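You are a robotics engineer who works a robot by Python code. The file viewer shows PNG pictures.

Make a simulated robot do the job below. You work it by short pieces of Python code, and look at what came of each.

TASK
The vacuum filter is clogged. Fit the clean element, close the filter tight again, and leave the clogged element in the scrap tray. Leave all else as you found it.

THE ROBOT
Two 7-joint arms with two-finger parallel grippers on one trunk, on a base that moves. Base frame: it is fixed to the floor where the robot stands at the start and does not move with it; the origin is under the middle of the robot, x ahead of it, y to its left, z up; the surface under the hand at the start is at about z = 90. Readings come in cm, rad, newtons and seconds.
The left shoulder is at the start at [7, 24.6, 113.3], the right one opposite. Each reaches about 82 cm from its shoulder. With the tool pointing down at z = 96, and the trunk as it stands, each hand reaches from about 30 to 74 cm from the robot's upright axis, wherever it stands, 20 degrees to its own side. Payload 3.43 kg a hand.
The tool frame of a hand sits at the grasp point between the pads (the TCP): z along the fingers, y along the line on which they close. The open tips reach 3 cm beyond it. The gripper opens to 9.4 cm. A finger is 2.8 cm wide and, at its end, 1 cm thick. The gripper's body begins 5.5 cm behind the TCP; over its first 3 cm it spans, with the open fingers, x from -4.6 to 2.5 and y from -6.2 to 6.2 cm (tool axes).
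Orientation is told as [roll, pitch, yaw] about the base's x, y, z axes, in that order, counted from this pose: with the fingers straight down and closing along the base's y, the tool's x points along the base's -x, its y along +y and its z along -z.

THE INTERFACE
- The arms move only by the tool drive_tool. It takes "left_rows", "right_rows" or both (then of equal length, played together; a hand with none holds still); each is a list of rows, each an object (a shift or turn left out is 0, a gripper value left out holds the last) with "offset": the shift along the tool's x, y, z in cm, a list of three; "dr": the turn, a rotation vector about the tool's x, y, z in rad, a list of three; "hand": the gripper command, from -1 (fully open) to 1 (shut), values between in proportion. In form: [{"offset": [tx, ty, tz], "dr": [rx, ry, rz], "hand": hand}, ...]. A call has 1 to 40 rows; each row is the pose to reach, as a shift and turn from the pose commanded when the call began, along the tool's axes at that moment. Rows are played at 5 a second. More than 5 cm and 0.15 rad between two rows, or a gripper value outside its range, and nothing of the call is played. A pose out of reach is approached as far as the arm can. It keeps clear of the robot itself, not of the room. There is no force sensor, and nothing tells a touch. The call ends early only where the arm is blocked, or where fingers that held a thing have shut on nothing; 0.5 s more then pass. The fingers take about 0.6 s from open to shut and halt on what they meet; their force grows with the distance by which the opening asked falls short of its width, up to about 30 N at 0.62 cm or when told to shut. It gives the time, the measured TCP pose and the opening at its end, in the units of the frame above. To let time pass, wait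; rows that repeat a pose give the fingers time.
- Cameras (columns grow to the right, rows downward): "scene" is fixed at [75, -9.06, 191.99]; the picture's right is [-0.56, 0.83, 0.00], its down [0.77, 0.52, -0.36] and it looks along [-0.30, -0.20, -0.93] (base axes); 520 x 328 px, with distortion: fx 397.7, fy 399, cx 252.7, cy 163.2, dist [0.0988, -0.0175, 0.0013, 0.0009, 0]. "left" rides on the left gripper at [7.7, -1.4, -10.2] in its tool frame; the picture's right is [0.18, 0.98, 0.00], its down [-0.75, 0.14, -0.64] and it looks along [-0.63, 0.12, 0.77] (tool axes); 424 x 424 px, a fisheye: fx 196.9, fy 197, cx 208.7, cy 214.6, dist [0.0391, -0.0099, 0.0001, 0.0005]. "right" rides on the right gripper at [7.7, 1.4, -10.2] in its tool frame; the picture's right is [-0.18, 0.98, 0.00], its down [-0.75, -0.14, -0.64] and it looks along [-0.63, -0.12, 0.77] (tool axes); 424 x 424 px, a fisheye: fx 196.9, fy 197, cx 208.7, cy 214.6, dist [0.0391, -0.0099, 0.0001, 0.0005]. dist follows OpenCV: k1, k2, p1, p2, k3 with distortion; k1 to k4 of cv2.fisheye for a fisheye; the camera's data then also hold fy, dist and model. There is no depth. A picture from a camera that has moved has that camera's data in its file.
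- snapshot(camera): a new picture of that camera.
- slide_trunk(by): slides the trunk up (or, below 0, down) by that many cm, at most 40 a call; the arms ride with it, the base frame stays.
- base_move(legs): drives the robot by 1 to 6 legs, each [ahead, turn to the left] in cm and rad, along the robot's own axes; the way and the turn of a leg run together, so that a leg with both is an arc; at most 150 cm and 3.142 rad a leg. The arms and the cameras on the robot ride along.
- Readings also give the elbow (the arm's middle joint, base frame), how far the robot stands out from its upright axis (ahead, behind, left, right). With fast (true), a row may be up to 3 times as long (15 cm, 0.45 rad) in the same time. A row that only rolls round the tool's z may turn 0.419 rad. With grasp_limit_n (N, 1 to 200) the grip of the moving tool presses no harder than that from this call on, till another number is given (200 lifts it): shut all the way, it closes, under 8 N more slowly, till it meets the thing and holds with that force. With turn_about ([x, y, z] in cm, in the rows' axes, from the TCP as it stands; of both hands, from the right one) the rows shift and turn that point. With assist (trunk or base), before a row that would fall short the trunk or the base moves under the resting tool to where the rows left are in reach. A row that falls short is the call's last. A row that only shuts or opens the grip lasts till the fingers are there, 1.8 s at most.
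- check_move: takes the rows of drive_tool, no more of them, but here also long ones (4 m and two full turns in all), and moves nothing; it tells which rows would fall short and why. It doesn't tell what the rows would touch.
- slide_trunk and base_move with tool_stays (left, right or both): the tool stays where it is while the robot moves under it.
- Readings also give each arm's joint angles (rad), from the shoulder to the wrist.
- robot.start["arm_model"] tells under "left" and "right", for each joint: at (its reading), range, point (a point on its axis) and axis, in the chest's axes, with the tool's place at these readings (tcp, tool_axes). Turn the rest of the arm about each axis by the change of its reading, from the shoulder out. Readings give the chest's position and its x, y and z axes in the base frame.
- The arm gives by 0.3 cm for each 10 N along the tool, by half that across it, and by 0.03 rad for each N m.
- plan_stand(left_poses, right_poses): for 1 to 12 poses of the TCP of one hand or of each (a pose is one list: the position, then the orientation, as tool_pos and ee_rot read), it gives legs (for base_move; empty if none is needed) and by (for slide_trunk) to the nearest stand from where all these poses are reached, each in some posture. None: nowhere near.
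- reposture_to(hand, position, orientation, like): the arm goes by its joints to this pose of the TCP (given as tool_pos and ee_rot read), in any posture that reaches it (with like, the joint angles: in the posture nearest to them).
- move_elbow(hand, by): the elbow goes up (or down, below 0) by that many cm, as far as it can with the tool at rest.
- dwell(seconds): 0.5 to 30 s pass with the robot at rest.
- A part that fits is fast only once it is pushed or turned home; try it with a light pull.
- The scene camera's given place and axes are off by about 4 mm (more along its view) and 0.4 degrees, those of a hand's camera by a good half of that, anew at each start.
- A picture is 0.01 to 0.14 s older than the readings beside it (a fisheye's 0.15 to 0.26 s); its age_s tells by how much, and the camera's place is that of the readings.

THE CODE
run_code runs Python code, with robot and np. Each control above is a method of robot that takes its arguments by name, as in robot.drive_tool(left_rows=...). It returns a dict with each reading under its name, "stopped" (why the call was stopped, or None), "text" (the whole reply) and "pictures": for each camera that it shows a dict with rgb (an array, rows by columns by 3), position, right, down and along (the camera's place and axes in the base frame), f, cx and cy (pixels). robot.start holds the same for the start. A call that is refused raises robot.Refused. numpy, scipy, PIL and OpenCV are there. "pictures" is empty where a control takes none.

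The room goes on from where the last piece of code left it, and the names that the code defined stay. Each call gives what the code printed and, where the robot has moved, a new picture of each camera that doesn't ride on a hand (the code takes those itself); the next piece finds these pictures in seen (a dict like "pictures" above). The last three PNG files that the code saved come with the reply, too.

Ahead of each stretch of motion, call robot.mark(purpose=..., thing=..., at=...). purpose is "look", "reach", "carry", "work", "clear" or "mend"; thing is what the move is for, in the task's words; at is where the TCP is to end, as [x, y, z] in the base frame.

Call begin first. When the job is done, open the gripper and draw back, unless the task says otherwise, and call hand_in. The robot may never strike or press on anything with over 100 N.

Request:
begin()

```text
The code runs in /workdir/runs/start0.
t: 0.0
left_tool_pos: [46.21, -6.69, 125.44]
left_ee_rot: [0.0, 0.0, 0.0]
left_finger_gap: 9.41
left_joint angles: [2.639, -0.25, 0.775, 0.883, 0.555, -2.142, 1.499]
left_elbow: [22.03, 15.58, 136.4]
right_tool_pos: [40.39, -41.62, 132.79]
right_ee_rot: [0.0, -0.002, 0.0]
right_finger_gap: 9.36
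right_joint angles: [2.96, -0.127, -0.717, 1.283, 1.033, -2.255, 0.161]
right_elbow: [14.48, -22.73, 141.32]
trunk travel left (down, up): [-71.3, 12.7]
robot x, y, heading: [0.03, 0.14, 0.0]
stands out: [51.4, 27.2, 31.2, 47.9]
chest position: [0.0, 0.01, 113.27]
chest axes: [[1.0, 0.0, -0.0001], [0.0, 1.0, 0.0002], [0.0001, -0.0002, 1.0]]
at 0 s; pictures: scene
```

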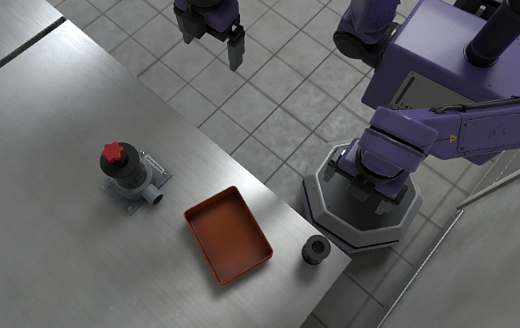

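```python
from PIL import Image
import cv2, json
print({k:(v if k not in('pictures',) else list(v.keys())) for k,v in robot.start.items()})
def save(p,name,sc=2,crop=None):
    a=p['rgb']
    if crop: a=a[crop[1]:crop[3],crop[0]:crop[2]]
    Image.fromarray(a).resize((a.shape[1]*sc,a.shape[0]*sc),Image.LANCZOS).save(name)
P0={}
for c in ['scene','left','right']:
    r=robot.snapshot(camera=c); P0[c]=r['pictures'][c]
    print({k:v for k,v in P0[c].items() if k!='rgb'})
save(P0['scene'],'s.png',3);save(P0['left'],'l.png');save(P0['right'],'r.png')
```

```text
{'stopped': None, 'text': 't: 0.0\nleft_tool_pos: [46.21, -6.69, 125.44]\nleft_ee_rot: [0.0, 0.0, 0.0]\nleft_finger_gap: 9.41\nleft_joint angles: [2.639, -0.25, 0.775, 0.883, 0.555, -2.142, 1.499]\nleft_elbow: [22.03, 15.58, 136.4]\nright_tool_pos: [40.39, -41.62, 132.79]\nright_ee_rot: [0.0, -0.002, 0.0]\nright_finger_gap: 9.36\nright_joint angles: [2.96, -0.127, -0.717, 1.283, 1.033, -2.255, 0.161]\nright_elbow: [14.48, -22.73, 141.32]\ntrunk travel left (down, up): [-71.3, 12.7]\nrobot x, y, heading: [0.03, 0.14, 0.0]\nstands out: [51.4, 27.2, 31.2, 47.9]\nchest position: [0.0, 0.01, 113.27]\nchest axes: [[1.0, 0.0, -0.0001], [0.0, 1.0, 0.0002], [0.0001, -0.0002, 1.0]]', 't': 0.0, 'left_tool_pos': [46.21, -6.69, 125.44], 'left_ee_rot': [0.0, 0.0, 0.0], 'left_finger_gap': 9.41, 'left_joint angles': [2.639, -0.25, 0.775, 0.883, 0.555, -2.142, 1.499], 'left_elbow': [22.03, 15.58, 136.4], 'right_tool_pos': [40.39, -41.62, 132.79], 'right_ee_rot': [0.0, -0.002, 0.0], 'right_finger_gap': 9.36, 'right_joint angles': [2.96, -0.127, -0.717, 1.283, 1.033, -2.255, 0.161], 'right_elbow': [14.48, -22.73, 141.32], 'trunk travel left (down, up)': [-71.3, 12.7], 'robot x, y, heading': [0.03, 0.14, 0.0], 'stands out': [51.4, 27.2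, 31.2, 47.9], 'chest position': [0.0, 0.01, 113.27], 'chest axes': [[1.0, 0.0, -0.0001], [0.0, 1.0, 0.0002], [0.0001, -0.0002, 1.0]], 'pictures': ['scene', 'right', 'left'], 'arm_model': {'left': {'at': [2.63824, -0.24871, 0.77458, 0.88366, 0.55467, -2.141, 1.49994], 'range': [[-1.15192, 2.96706], [-0.40143, 2.56563], [-2.56563, 2.56563], [0.03491, 2.51327], [-2.86234, 2.86234], [-2.86234, 2.86234], [-3.00197, 3.00197]], 'point': [[6.99, 17.72, 0.01], [6.99, 24.65, 0.0], [11.05, 22.51, 7.38], [22.13, 15.51, 23.12], [29.85, 8.94, 27.66], [46.14, -6.53, 31.2], [46.14, -6.54, 25.7]], 'axis': [[0.0, -1.0, 0.0002], [-0.876, 0.0001, 0.4823], [-0.4674, 0.2461, -0.8491], [0.6976, 0.6927, -0.1833], [-0.7163, 0.6802, -0.1555], [-0.8641, -0.0603, 0.4998], [-0.0005, 0.0008, 1.0]], 'slides': [False, False, False, False, False, False, False], 'tcp': [46.15, -6.55, 12.2], 'tool_axes': [[-1.0, 0.0006, -0.0005], [0.0006, 1.0, -0.0008], [0.0005, -0.0008, -1.0]]}, 'right': {'at': [2.96008, -0.12706, -0.7175, 1.28247, 1.03254, -2.25566, 0.16109], 'range': [[-1.15192, 2.96706], [-0.40143, 2.56563], [-2.56563, 2.56563], [0.03491, 2.51327], [-2.86234, 2.86234], [-2.86234, 2.86234], [-3.00197, 3.00197]], 'point': [[6.99, -17.69, 0.01], [6.99, -24.61, 0.01], [8.54, -23.51, 8.49], [14.41, -22.87, 28.1], [22.59, -28.27, 33.34], [40.23, -41.67, 38.47], [40.24, -41.67, 32.97]], 'axis': [[0.0, -1.0, 0.0002], [0.9836, 0.0, -0.1804], [0.179, 0.1269, 0.9756], [0.6294, 0.7474, -0.2126], [0.7758, -0.5892, 0.2258], [0.1409, -0.8548, -0.4995], [0.0017, -0.0005, -1.0]], 'slides': [False, False, False, False, False, False, False], 'tcp': [40.26, -41.68, 19.47], 'tool_axes': [[-1.0, -0.0014, -0.0017], [-0.0014, 1.0, -0.0005], [0.0017, -0.0005, -1.0]]}}}
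{'position': array([ 75.  ,  -9.06, 191.99]), 'right': array([-0.56  ,  0.8285,  0.    ]), 'down': array([ 0.7729,  0.5224, -0.3603]), 'along': array([-0.2985, -0.2017, -0.9328]), 'f': 397.7, 'cx': 252.7, 'cy': 163.2, 'fy': 399.0, 'dist': array([ 0.0988, -0.0175,  0.0013,  0.0009,  0.    ]), 'model': 'radial', 'age_s': 0.105}
{'position': array([ 38.39,  -8.04, 135.7 ]), 'right': array([-1.850e-01,  9.827e-01,  7.000e-04]), 'down': array([0.7538, 0.1414, 0.6418]), 'along': array([ 0.6305,  0.1193, -0.767 ]), 'f': 196.9, 'cx': 208.7, 'cy': 214.6, 'fy': 197.0, 'dist': array([ 0.0391, -0.0099,  0.0001,  0.0005]), 'model': 'fisheye', 'age_s': 0.223}
{'position': array([ 32.53, -40.28, 142.93]), 'right': array([ 1.830e-01,  9.831e-01, -8.000e-04]), 'down': array([ 0.7531, -0.1398,  0.6429]), 'along': array([ 0.6318, -0.1182, -0.766 ]), 'f': 196.9, 'cx': 208.7, 'cy': 214.6, 'fy': 197.0, 'dist': array([ 0.0391, -0.0099,  0.0001,  0.0005]), 'model': 'fisheye', 'age_s': 0.201}
at 0 s; pictures: s.png, l.png, r.png
```

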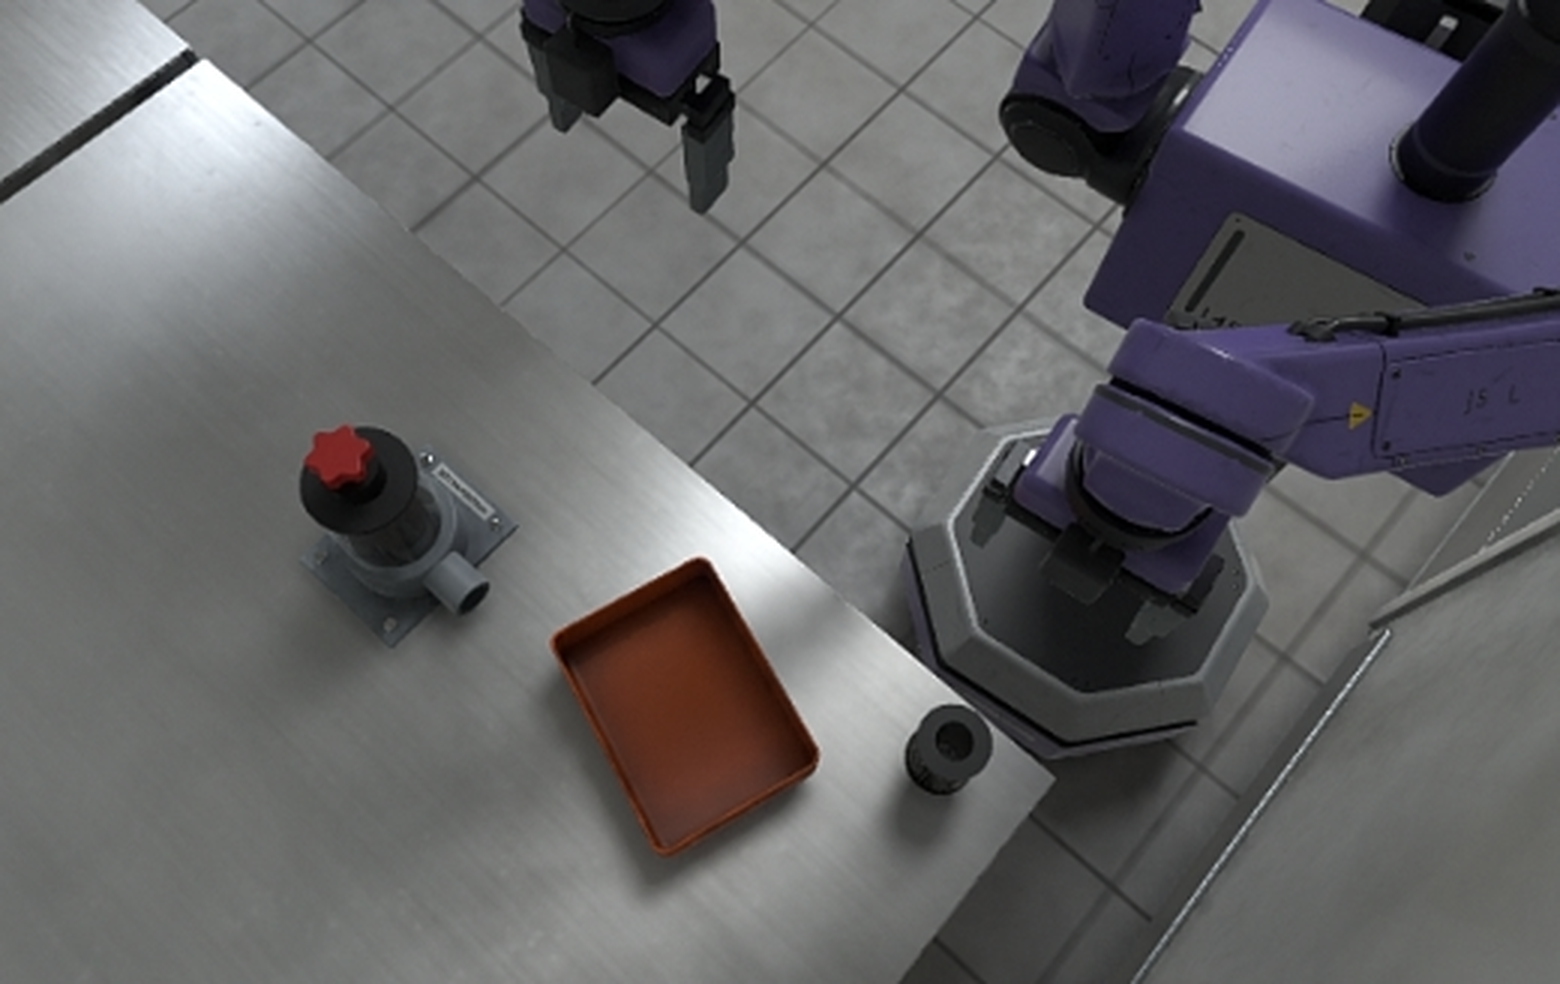

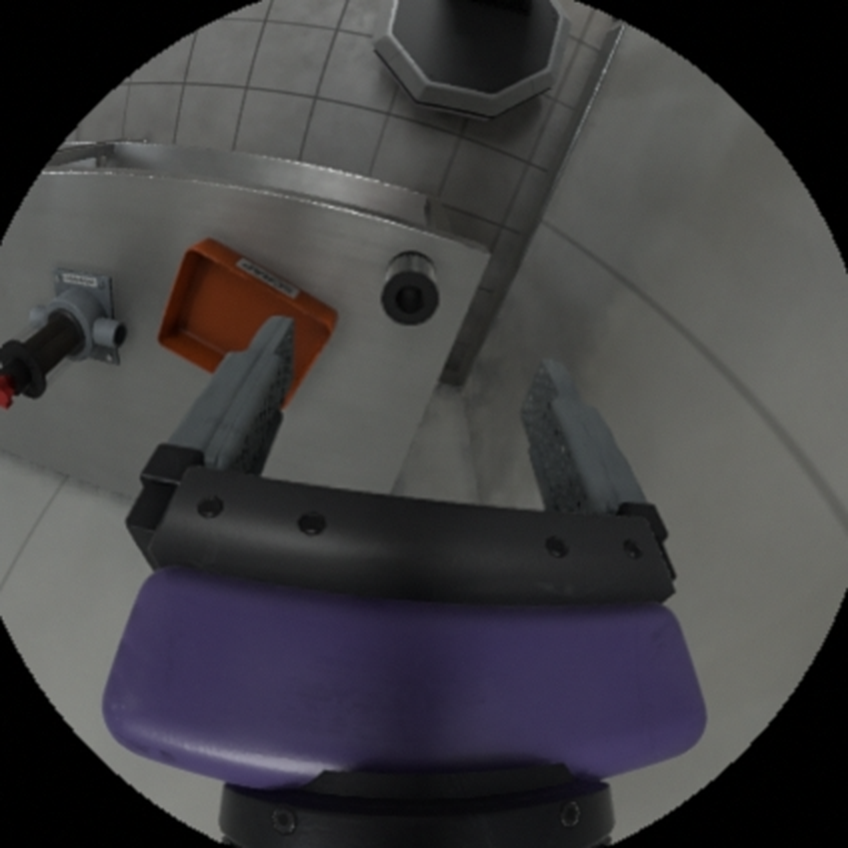

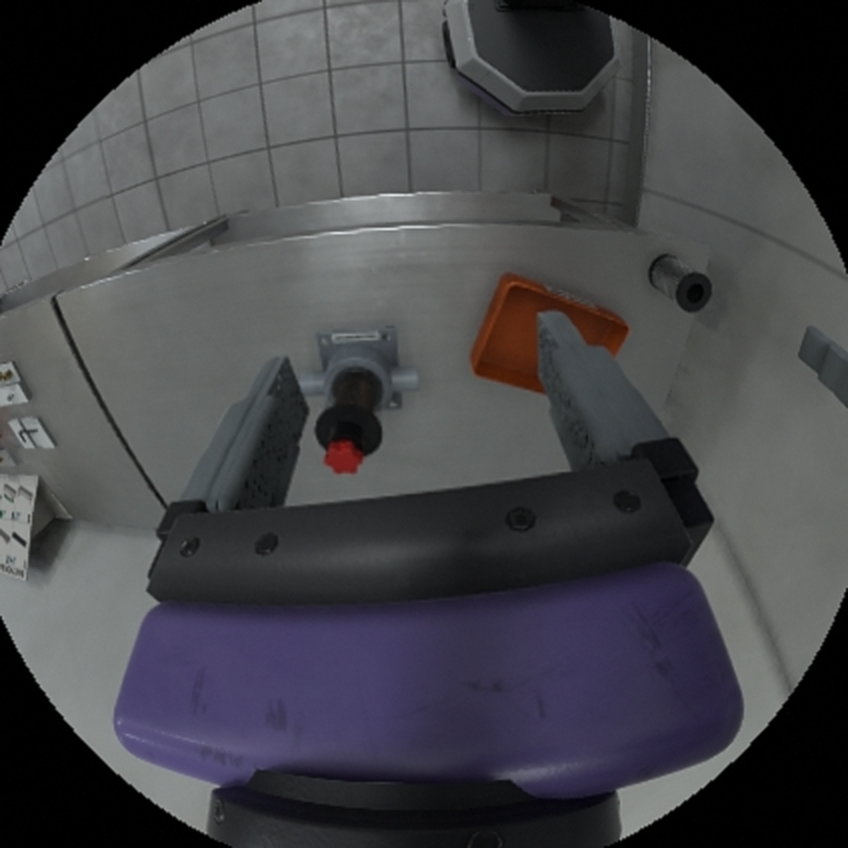

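```python
def zoom(p,name,crop,sc=8,g=0.6):
    a=p['rgb'] if isinstance(p,dict) else p
    a=a[crop[1]:crop[3],crop[0]:crop[2]].astype(float)/255
    a=(np.clip(a,0,1)**g*255).astype(np.uint8)
    Image.fromarray(a).resize((a.shape[1]*sc,a.shape[0]*sc),Image.BICUBIC).save(name)
def snap(c,n=4):
    ps=[robot.snapshot(camera=c)['pictures'][c] for i in range(n)]
    p=dict(ps[-1]); p['rgb']=np.round(np.mean([q['rgb'].astype(float) for q in ps],0)).astype(np.uint8)
    return p
for c in P0: P0[c]=snap(c)
zoom(P0['scene'],'s.png',(85,125,185,225),10)
zoom(P0['left'],'l.png',(0,120,100,220),10)
zoom(P0['right'],'r.png',(130,150,230,250),10)
```

```text
at 0 s; pictures: s.png, l.png, r.png
```

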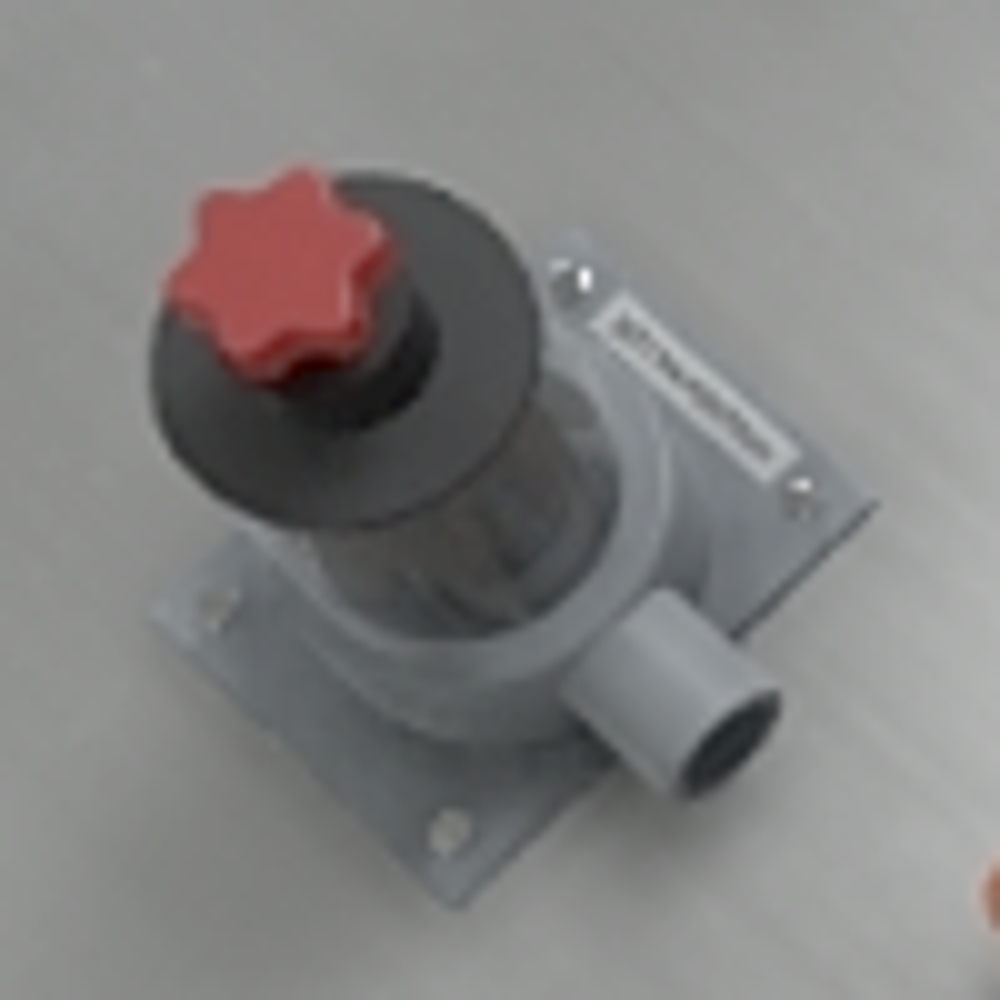

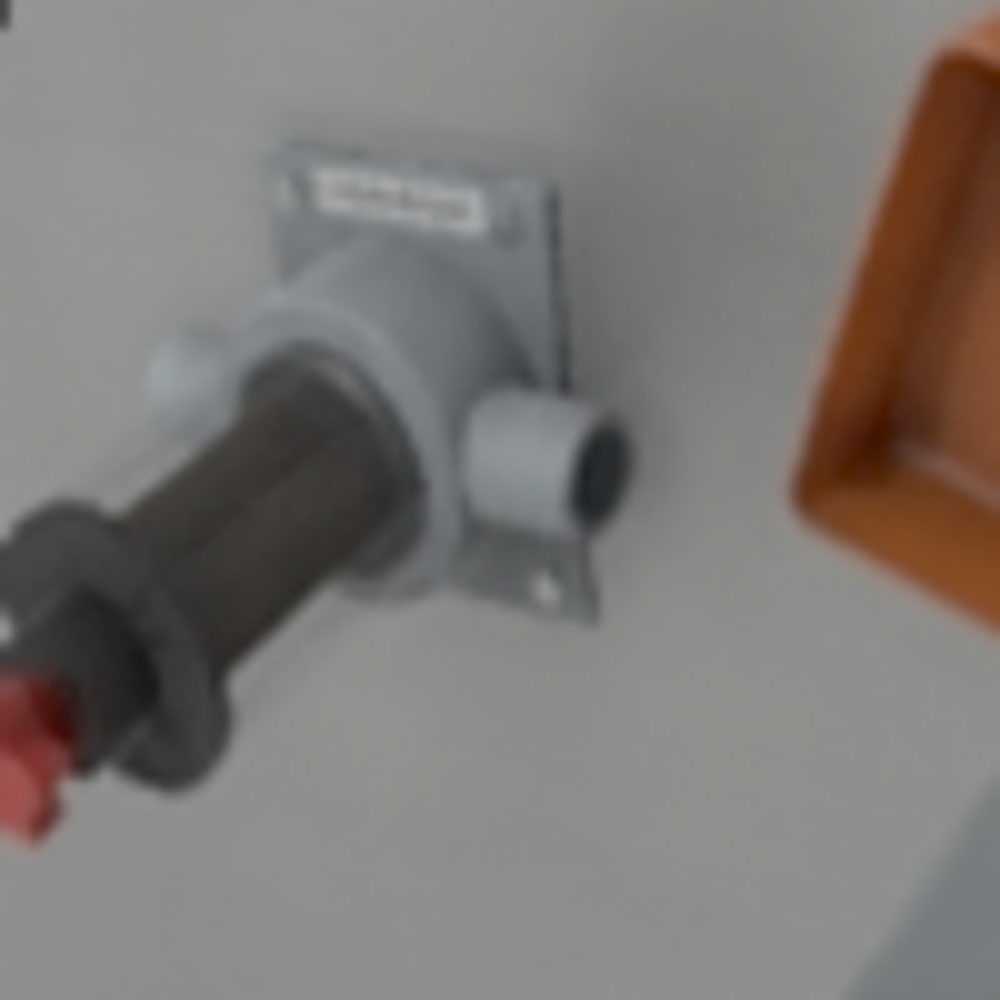

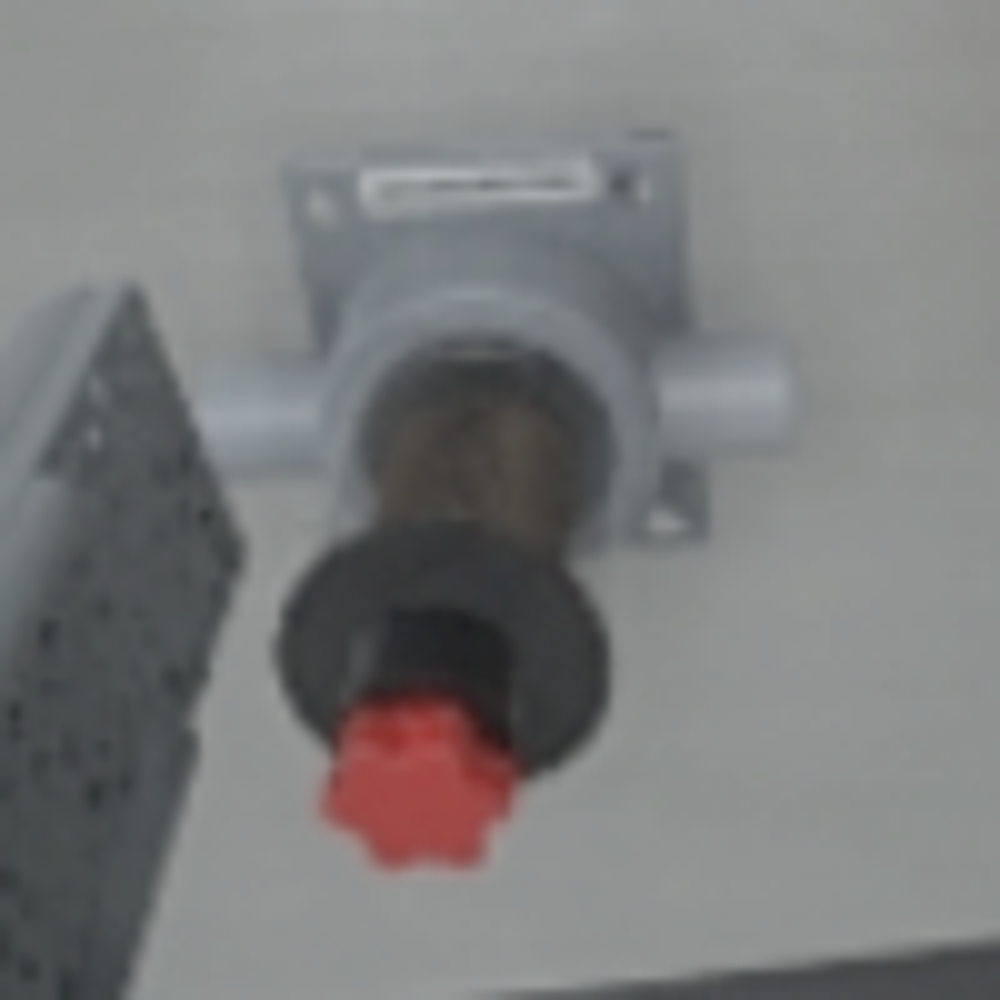

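```python
from scipy.spatial.transform import Rotation as Rot
from scipy.optimize import least_squares
def KD(p): return np.array([[p['f'],0,p['cx']],[0,p['fy'],p['cy']],[0,0,1.]]),np.array(p['dist'],float)
def Rc(p): return np.array([p['right'],p['down'],p['along']])
def ray(p,uv):
    K,D=KD(p); pt=np.array([[uv]],float)
    n=(cv2.fisheye.undistortPoints(pt,K,D) if p['model']=='fisheye' else cv2.undistortPoints(pt,K,D)).ravel()
    d=Rc(p).T@np.array([n[0],n[1],1]); return np.array(p['position'],float),d/np.linalg.norm(d)
def proj(p,X):
    X=np.atleast_2d(np.array(X,float)); c=(X-p['position'])@Rc(p).T; K,D=KD(p)
    if p['model']=='fisheye':
        r=np.hypot(c[:,0],c[:,1])+1e-12; th=np.arctan2(r,c[:,2]); td=th*(1+D[0]*th**2+D[1]*th**4+D[2]*th**6+D[3]*th**8)
        return np.c_[K[0,0]*td*c[:,0]/r+K[0,2],K[1,1]*td*c[:,1]/r+K[1,2]]
    return cv2.projectPoints(c,np.zeros(3),np.zeros(3),K,D)[0].reshape(-1,2)
def onz(p,uv,z):
    o,d=ray(p,uv); return o+d*(z-o[2])/d[2]
def tri(obs):
    A=np.zeros((3,3));b=np.zeros(3)
    for p,uv in obs:
        o,d=ray(p,uv); M=np.eye(3)-np.outer(d,d);A+=M;b+=M@o
    X=np.linalg.solve(A,b)
    return X.round(2),[ (proj(p,X)[0]-uv).round(1) for p,uv in obs]
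def Z(x,y,crop,sc): return np.array([crop[0]+(x+.5)/sc-.5,crop[1]+(y+.5)/sc-.5])
S=lambda x,y:(P0['scene'],Z(x,y,(85,125),10)); L=lambda x,y:(P0['left'],Z(x,y,(0,120),10)); R=lambda x,y:(P0['right'],Z(x,y,(130,150),10))
print('knob top',tri([S(272,266),R(420,797)]))
print('lid',tri([S(345,350),R(443,655),L(108,647)]))
print('corner',tri([S(878,503),R(675,135),L(552,185)]))
print('corner',tri([S(458,907),R(708,540),L(597,622)]))
print('corner',tri([S(572,230),R(283,163),L(272,143)]))
print('bolt',tri([S(450,830),R(665,520),L(547,587)]))
print('port',tri([S(730,742),L(598,476)]))
print(onz(*S(148,610),90.5))
zoom(P0['scene'],'s.png',(170,170,360,300),6)
zoom(P0['left'],'l.png',(170,110,240,180),14)
zoom(P0['right'],'r.png',(305,110,375,180),14)
```

```text
knob top (array([ 63.67, -55.2 , 108.63]), [array([-0.8, -0.5]), array([ 0.7, -0.4])])
lid (array([ 63.42, -55.15, 104.15]), [array([-0.8, -2.2]), array([0.6, 1.1]), array([ 1.6, -0.7])])
corner (array([ 56.86, -48.21,  89.13]), [array([-1. , -2.1]), array([0.6, 0.7]), array([ 1.8, -0.2])])
corner (array([ 71.85, -50.32,  89.03]), [array([-1.3, -1.8]), array([0.7, 0.4]), array([ 1.3, -0.4])])
corner (array([ 55.3 , -60.12,  89.21]), [array([-0.8, -1.8]), array([0.7, 0.9]), array([ 1.2, -0.6])])
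bolt (array([ 70.35, -51.55,  89.62]), [array([-1. , -1.9]), array([0.4, 0.5]), array([ 1.4, -0.2])])
port (array([ 64.71, -45.89,  92.38]), [array([-0.6, -1.8]), array([1.5, 0.6])])
[ 70.43538139 -61.06969785  90.5       ]
at 0 s; pictures: s.png, l.png, r.png
```

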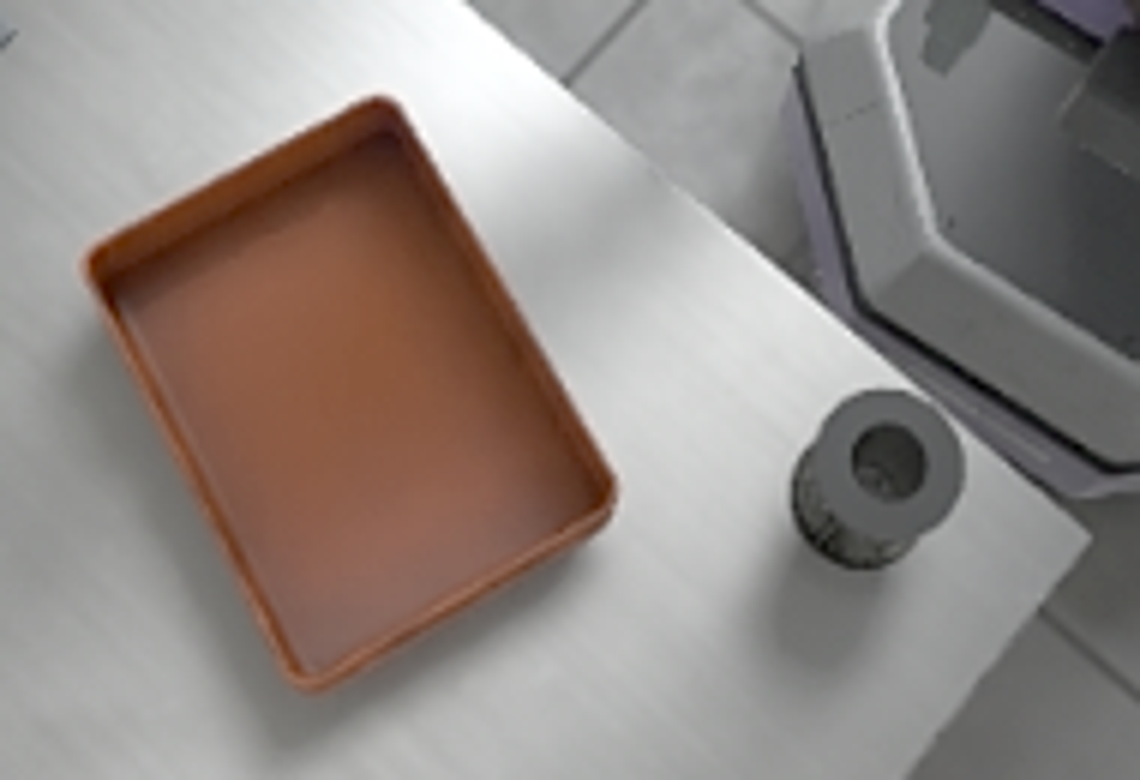

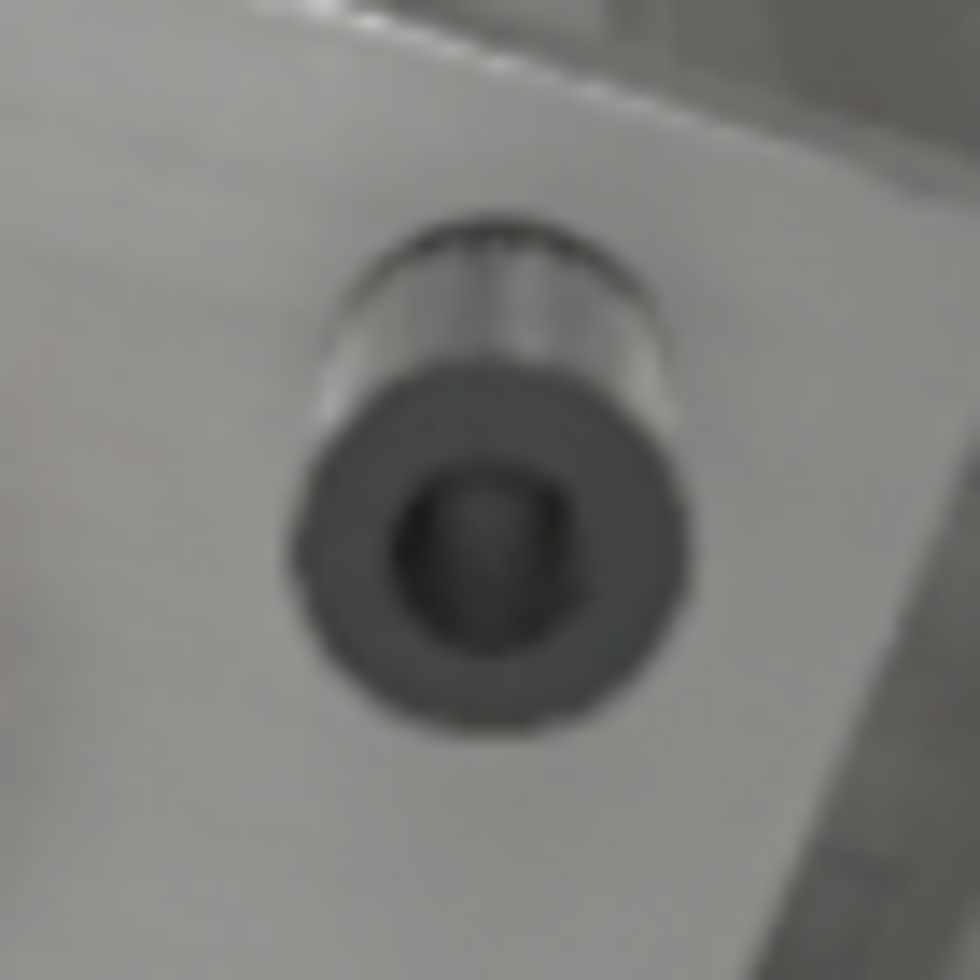

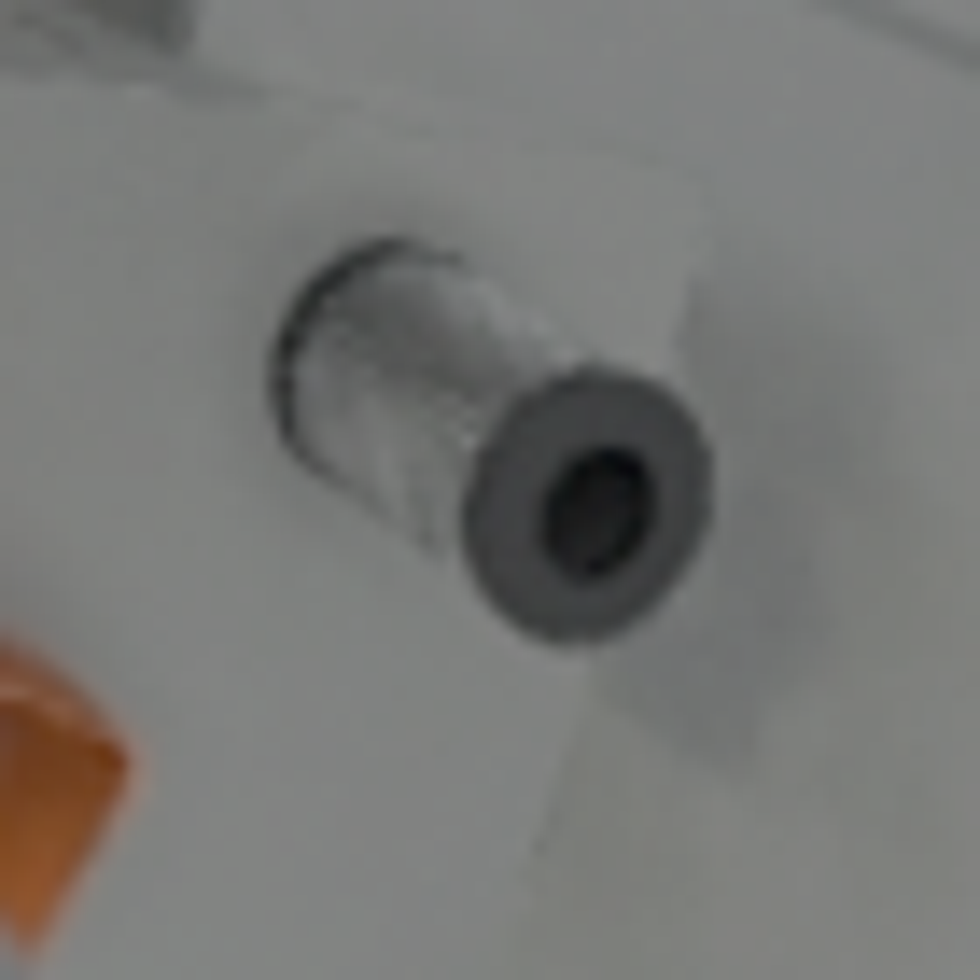

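```python
S2=lambda x,y:(P0['scene'],Z(x,y,(170,170),6)); L2=lambda x,y:(P0['left'],Z(x,y,(170,110),14)); R2=lambda x,y:(P0['right'],Z(x,y,(305,110),14))
S3=lambda x,y:(P0['scene'],Z(x,y,(0,0),3)); L3=lambda x,y:(P0['left'],Z(x,y,(0,0),2)); R3=lambda x,y:(P0['right'],Z(x,y,(0,0),2))
print('el top',tri([S2(888,462),L2(488,553),R2(592,508)]))
print('el top',tri([L2(488,553),R2(592,508)]))
print('tray',tri([S2(385,95),L3(207,240),R3(507,273)]))
print('tray',tri([S2(83,265),L3(158,340),R3(471,373)]))
print('tray',tri([S2(618,497),L3(338,319),R3(629,329)]))
print('tray',onz(*S2(305,692),93))
print('table corner',tri([S2(1090,538),L3(490,250)]))
for uv in [(205,60),(500,303),(795,553),(1055,778),(900,982)]: print('edge',onz(*S3(*uv),89))
for uv in [(1372,632),(1112,982),(1375,615)]: print('wall',onz(*S3(*uv),0))
for uv in [(630,60),(625,200)]: print('wall',onz(*R3(*uv),0))
for uv in [(600,40),(450,370)]: print('wall',onz(*L3(*uv),0))
X=tri([S2(888,462),L2(488,553),R2(592,508)])[0]
print(np.linalg.norm(onz(*L2(288,555),X[2])-onz(*L2(693,555),X[2])),np.linalg.norm(onz(*L2(390,555),X[2])-onz(*L2(585,555),X[2])))
print('knob d',np.linalg.norm(onz(*S(165,290),108.6)-onz(*S(383,237),108.6)))
print('lid d',np.linalg.norm(onz(*R(278,655),104)-onz(*R(610,655),104)))
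print('boss d',np.linalg.norm(onz(*R(358,680),105)-onz(*R(512,680),105)))
print(robot.plan_stand(right_poses=[[63.6,-55.2,108,0,0,0],[63.6,-55.2,125,0,0,0],[63.6,-55.2,98,0,0,0]]))
```

```text
el top (array([53.19, -5.58, 96.92]), [array([-0.9, -1.6]), array([2.6, 0.7]), array([-0.8,  0.4])])
el top (array([52.62, -6.19, 98.07]), [array([ 0.1, -0.3]), array([0. , 0.2])])
tray (array([ 50.7 , -31.4 ,  90.72]), [array([0.6, 0.5]), array([-0.3, -1. ]), array([-0.2,  0.9])])
tray (array([ 64.24, -38.03,  93.29]), [array([-1.7, -2.5]), array([2.3, 0.2]), array([0.6, 0.2])])
tray (array([ 59.6 , -13.58,  92.7 ]), [array([ 0. , -1.2]), array([0.8, 3.6]), array([-0.8, -2.1])])
tray [ 73.08681329 -19.57645315  93.        ]
table corner (array([48.72,  3.68, 85.32]), [array([-1.4, -0.5]), array([1.5, 0.1])])
edge [  34.63916929 -105.95049274   89.        ]
edge [ 39.98340219 -63.33702435  89.        ]
edge [ 45.22837729 -25.24835899  89.        ]
edge [49.46637546  3.58570038 89.        ]
edge [70.04287848  0.95299023 89.        ]
wall [-21.57415631  44.72090592   0.        ]
wall [48.15465252 34.8714516   0.        ]
wall [-2.44649032e+01  4.39742262e+01 -2.84217094e-14]
wall [ 4.14677814 37.36040567  0.        ]
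wall [56.77037321 31.90425168  0.        ]
wall [-15.97984553  39.5461383    0.        ]
wall [116.83506082  19.96050529   0.        ]
5.975103705275738 2.8741267779109276
knob d 4.815204141687649
lid d 8.850379929058235
boss d 4.043282741977936
{'stopped': None, 'text': 'legs: [[0.0, -0.785], [21.21, 0.0], [0.0, 0.785]]\nby: 10.0', 'legs': [[0.0, -0.785], [21.21, 0.0], [0.0, 0.785]], 'by': 10.0, 'pictures': {}}
at 0 s; pictures: scene
```

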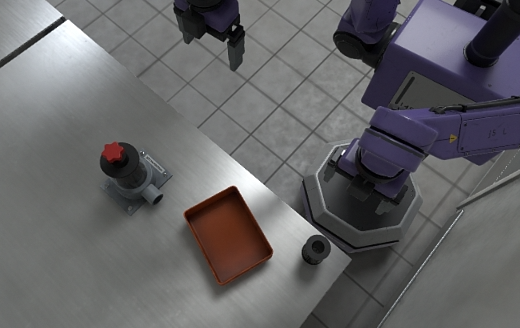

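```python
AM=robot.start['arm_model']
R0=np.diag([-1.,1,-1])
def Rrpy(e): return Rot.from_euler('xyz',e).as_matrix()@R0
def Ryaw(y): return Rrpy([0,0,y])
def fk(h,q,pts=False):
    m=AM[h]; Rm=np.eye(3); t=np.zeros(3); P=[]
    for i in range(7):
        a=np.array(m['axis'][i]);a=a/np.linalg.norm(a);p=np.array(m['point'][i])
        P.append(Rm@p+t)
        Ri=Rot.from_rotvec(a*(q[i]-m['at'][i])).as_matrix()
        t=t+Rm@(p-Ri@p); Rm=Rm@Ri
    out=(Rm@np.array(m['tcp'])+t, Rm@np.array(m['tool_axes']).T)
    return out+(np.array(P),) if pts else out
def ik(h,pos,Rt,stand,q0):
    Rb=Rot.from_euler('z',stand[2]).as_matrix(); o=np.array([stand[0],stand[1],stand[3]])
    pc=Rb.T@(np.array(pos)-o); Rcx=Rb.T@Rt; rg=np.array(AM[h]['range'])
    def f(q):
        p,Rm=fk(h,q); return np.r_[p-pc,30*Rot.from_matrix(Rm@Rcx.T).as_rotvec(),0.05*(q-q0)]
    s=least_squares(f,np.clip(q0,rg[:,0]+.031,rg[:,1]-.031),bounds=(rg[:,0]+.03,rg[:,1]-.03))
    return s.x,np.linalg.norm(s.fun[:6]),Rb@fk(h,s.x,True)[2][3]+o
np.set_printoptions(precision=3,suppress=True,linewidth=150)
for stand in [(13,-38,-0.2,123),(13,-38,-0.2,113.3)]:
  print(stand)
  for h,ps in [('right',[(63.6,-55.2,120,-1),(63.6,-55.2,108,-2),(50,-80,115,0)]),('left',[(63.6,-55.2,126,-.7),(63.6,-55.2,106,-.7),(63.6,-55.2,99,-.7),(50,-44,102,-.7),(62,-26,96,-.3),(52.8,-6,96,0),(52.8,-6,115,0)])]:
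    q=np.array(AM[h]['at'])
    for p in ps:
        q,e,el=ik(h,p[:3],Ryaw(p[3]),stand,q); print(h,p,q,round(e,2),el)
print(robot.plan_stand(right_poses=[[63.6,-55.2,108,0,0,0],[63.6,-55.2,120,0,0,0]],left_poses=[[63.6,-55.2,126,0,0,-.7],[63.6,-55.2,99,0,0,-.7],[52.8,-6,96,0,0,0],[62,-26,96,0,0,0]])['text'])
# base outline and table rail
for uv in [(378,45),(418,100),(490,108),(552,78),(571,30)]: print(onz(*L3(*uv),20))
print(tri([L3(430,200),R3(548,195)]),tri([L3(112,143),R3(228,214)]))
```

```text
(13, -38, -0.2, 123)
right (63.6, -55.2, 120, -1) [ 2.707 -0.371  0.122  1.386  0.733 -1.512  1.428] 0.0 [ 30.793 -55.648 146.133]
right (63.6, -55.2, 108, -2) [ 2.541 -0.371  0.165  1.515  0.558 -1.14   2.321] 0.0 [ 34.353 -56.25  143.465]
right (50, -80, 115, 0) [ 2.937  0.147 -0.183  1.943  0.185 -1.141 -0.029] 0.0 [ 22.493 -69.89  150.39 ]
left (63.6, -55.2, 126, -0.7) [ 2.368 -0.276  0.776  0.788  0.283 -1.961  0.876] 0.0 [ 42.96  -29.003 141.05 ]
left (63.6, -55.2, 106, -0.7) [ 2.204 -0.285  0.648  1.141 -0.036 -1.316  0.668] 0.0 [ 45.707 -29.55  137.241]
left (63.6, -55.2, 99, -0.7) [ 2.075 -0.327  0.584  1.128 -0.112 -1.172  0.631] 0.0 [ 46.827 -30.791 133.837]
left (50, -44, 102, -0.7) [ 2.58  -0.112  0.673  2.023 -0.243 -0.758  0.69 ] 0.0 [ 40.566 -23.603 145.955]
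left (62, -26, 96, -0.3) [ 2.419  0.182  0.191  1.971 -0.377 -0.617  0.556] 0.0 [ 46.332 -14.832 142.524]
left (52.8, -6, 96, 0) [ 2.749  0.431 -0.43   2.321 -0.525 -0.387  0.322] 0.0 [ 39.481  -4.725 145.801]
left (52.8, -6, 115, 0) [ 2.937 -0.371 -0.704  2.28   0.821 -1.184 -0.442] 0.27 [ 30.691 -25.335 149.644]
(13, -38, -0.2, 113.3)
right (63.6, -55.2, 120, -1) [ 2.738 -0.371  0.045  1.151  0.922 -1.88   1.588] 0.0 [ 30.093 -55.722 136.922]
right (63.6, -55.2, 108, -2) [ 2.686 -0.371  0.134  1.423  0.697 -1.435  2.401] 0.0 [ 31.285 -55.713 136.111]
right (50, -80, 115, 0) [ 2.937 -0.251 -0.452  1.785  0.776 -1.536 -0.256] 0.0 [ 24.341 -59.352 140.547]
left (63.6, -55.2, 126, -0.7) [ 2.18  -0.371  1.552  0.26   0.017 -2.737  1.407] 1.29 [ 42.956 -32.464 128.085]
left (63.6, -55.2, 106, -0.7) [ 1.825 -0.018  1.562  1.054 -0.638 -2.076  1.288] 0.0 [ 51.464 -24.204 120.559]
left (63.6, -55.2, 99, -0.7) [ 1.706  0.01   1.522  1.129 -0.802 -1.933  1.244] 0.0 [ 52.376 -23.562 117.068]
left (50, -44, 102, -0.7) [ 1.885  0.456  1.51   1.993 -0.695 -1.851  1.609] 0.0 [ 52.245 -10.498 121.581]
left (62, -26, 96, -0.3) [ 1.768  1.011  1.398  2.003 -0.894 -1.844  1.464] 0.0 [ 46.566   3.796 116.313]
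left (52.8, -6, 96, 0) [ 1.752  1.839  1.467  2.358 -0.874 -2.033  1.403] 0.0 [ 25.854  13.835 112.134]
left (52.8, -6, 115, 0) [ 1.245  1.664  2.536  2.143  0.107 -2.832  2.07 ] 1.12 [ 30.313  13.22  115.943]
legs: None
by: None
[ 10.512 -23.485  20.   ]
[ 24.411 -10.554  20.   ]
[22.342  8.204 20.   ]
[ 8.698 22.3   20.   ]
[-7.457 24.074 20.   ]
(array([52.24, -1.6 , 11.54]), [array([ 0.1, -0.4]), array([0. , 0.3])]) (array([ 36.91, -99.33,  25.14]), [array([ 0.2, -1.7]), array([0.4, 1.6])])
at 0 s; pictures: scene
```

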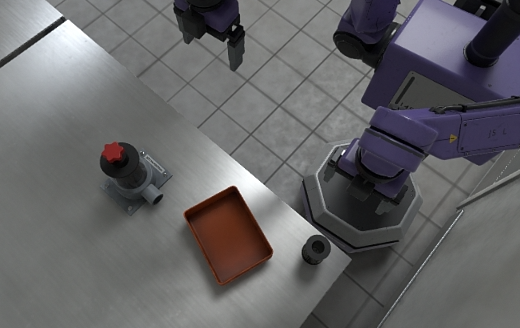

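```python
robot.mark(purpose="reach",thing="vacuum filter",at=[54,-62,125.4])
st=robot.base_move(legs=[[0,-1.27],[42,0],[0,0.92]])
print(st['text'])
P1={c:snap(c) for c in ['scene','left','right']}
save(P1['left'],'l.png');save(P1['right'],'r.png')
```

```text
t: 9.1
left_tool_pos: [53.9, -61.19, 125.34]
left_ee_rot: [-0.001, 0.0, -0.343]
left_finger_gap: 9.41
left_joint angles: [2.569, -0.188, 0.935, 0.887, 0.403, -2.171, 1.595]
left_elbow: [40.47, -31.55, 135.98]
right_tool_pos: [36.48, -92.31, 132.63]
right_ee_rot: [0.0, -0.001, -0.342]
right_finger_gap: 9.36
right_joint angles: [2.96, -0.126, -0.716, 1.283, 1.03, -2.253, 0.162]
right_elbow: [18.43, -66.08, 141.34]
trunk travel left (down, up): [-71.3, 12.7]
robot x, y, heading: [12.82, -39.45, -0.348]
stands out: [51.6, 27.2, 30.9, 48.0]
chest position: [12.57, -39.43, 113.36]
chest axes: [[0.9414, -0.3373, 0.0], [0.3373, 0.9414, 0.0005], [-0.0002, -0.0005, 1.0]]
at 9 s; pictures: scene, l.png, r.png
```

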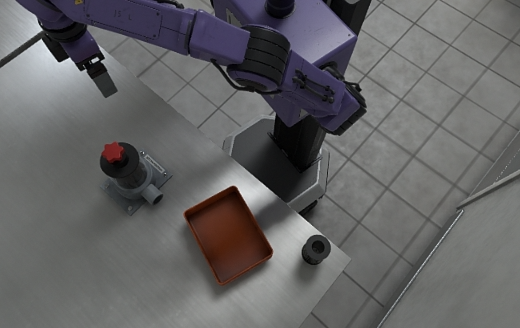

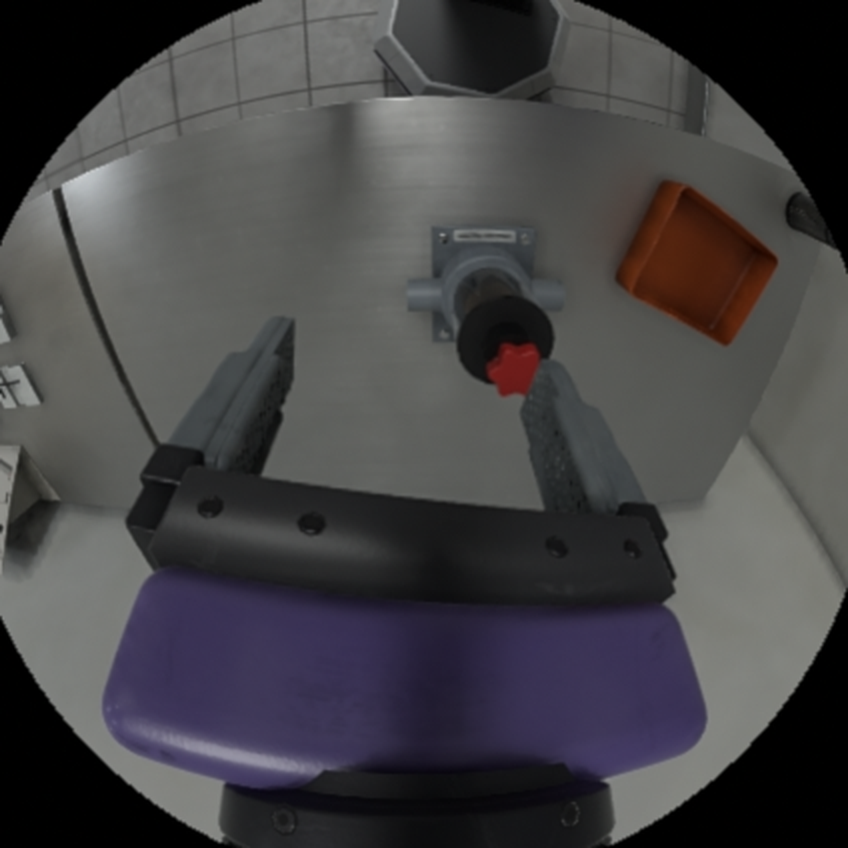

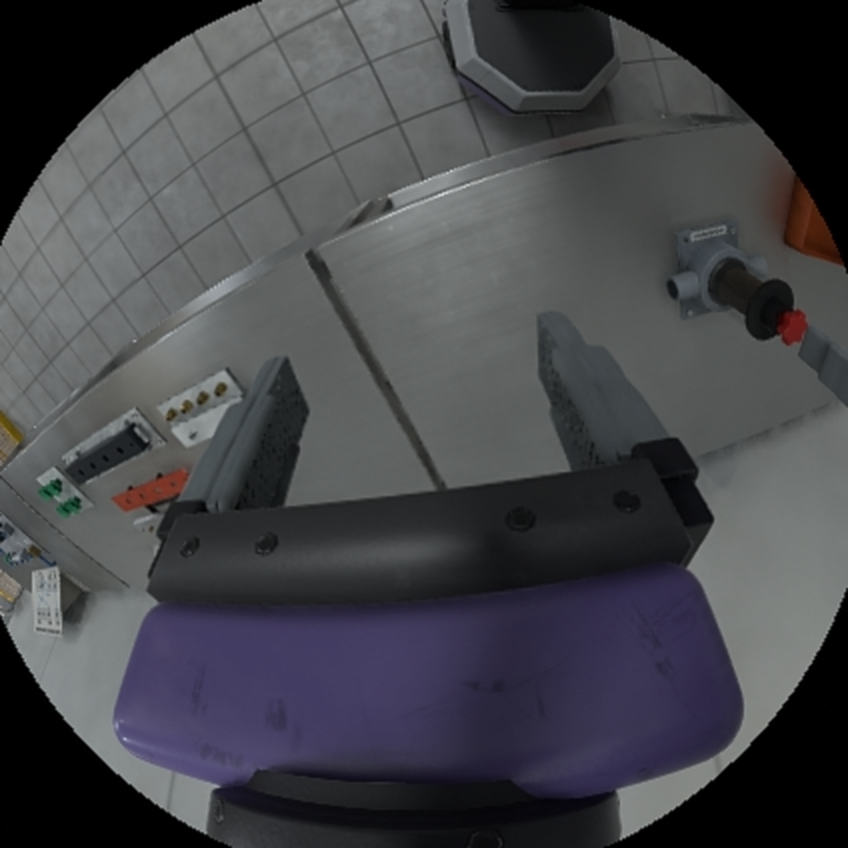

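```python
zoom(P1['left'],'l.png',(195,105,295,205),10)
zoom(P1['right'],'r.png',(324,95,414,185),11)
zoom(P0['left'],'l0.png',(0,150,60,210),16,0.5)
```

```text
at 9 s; pictures: l.png, r.png, l0.png
```

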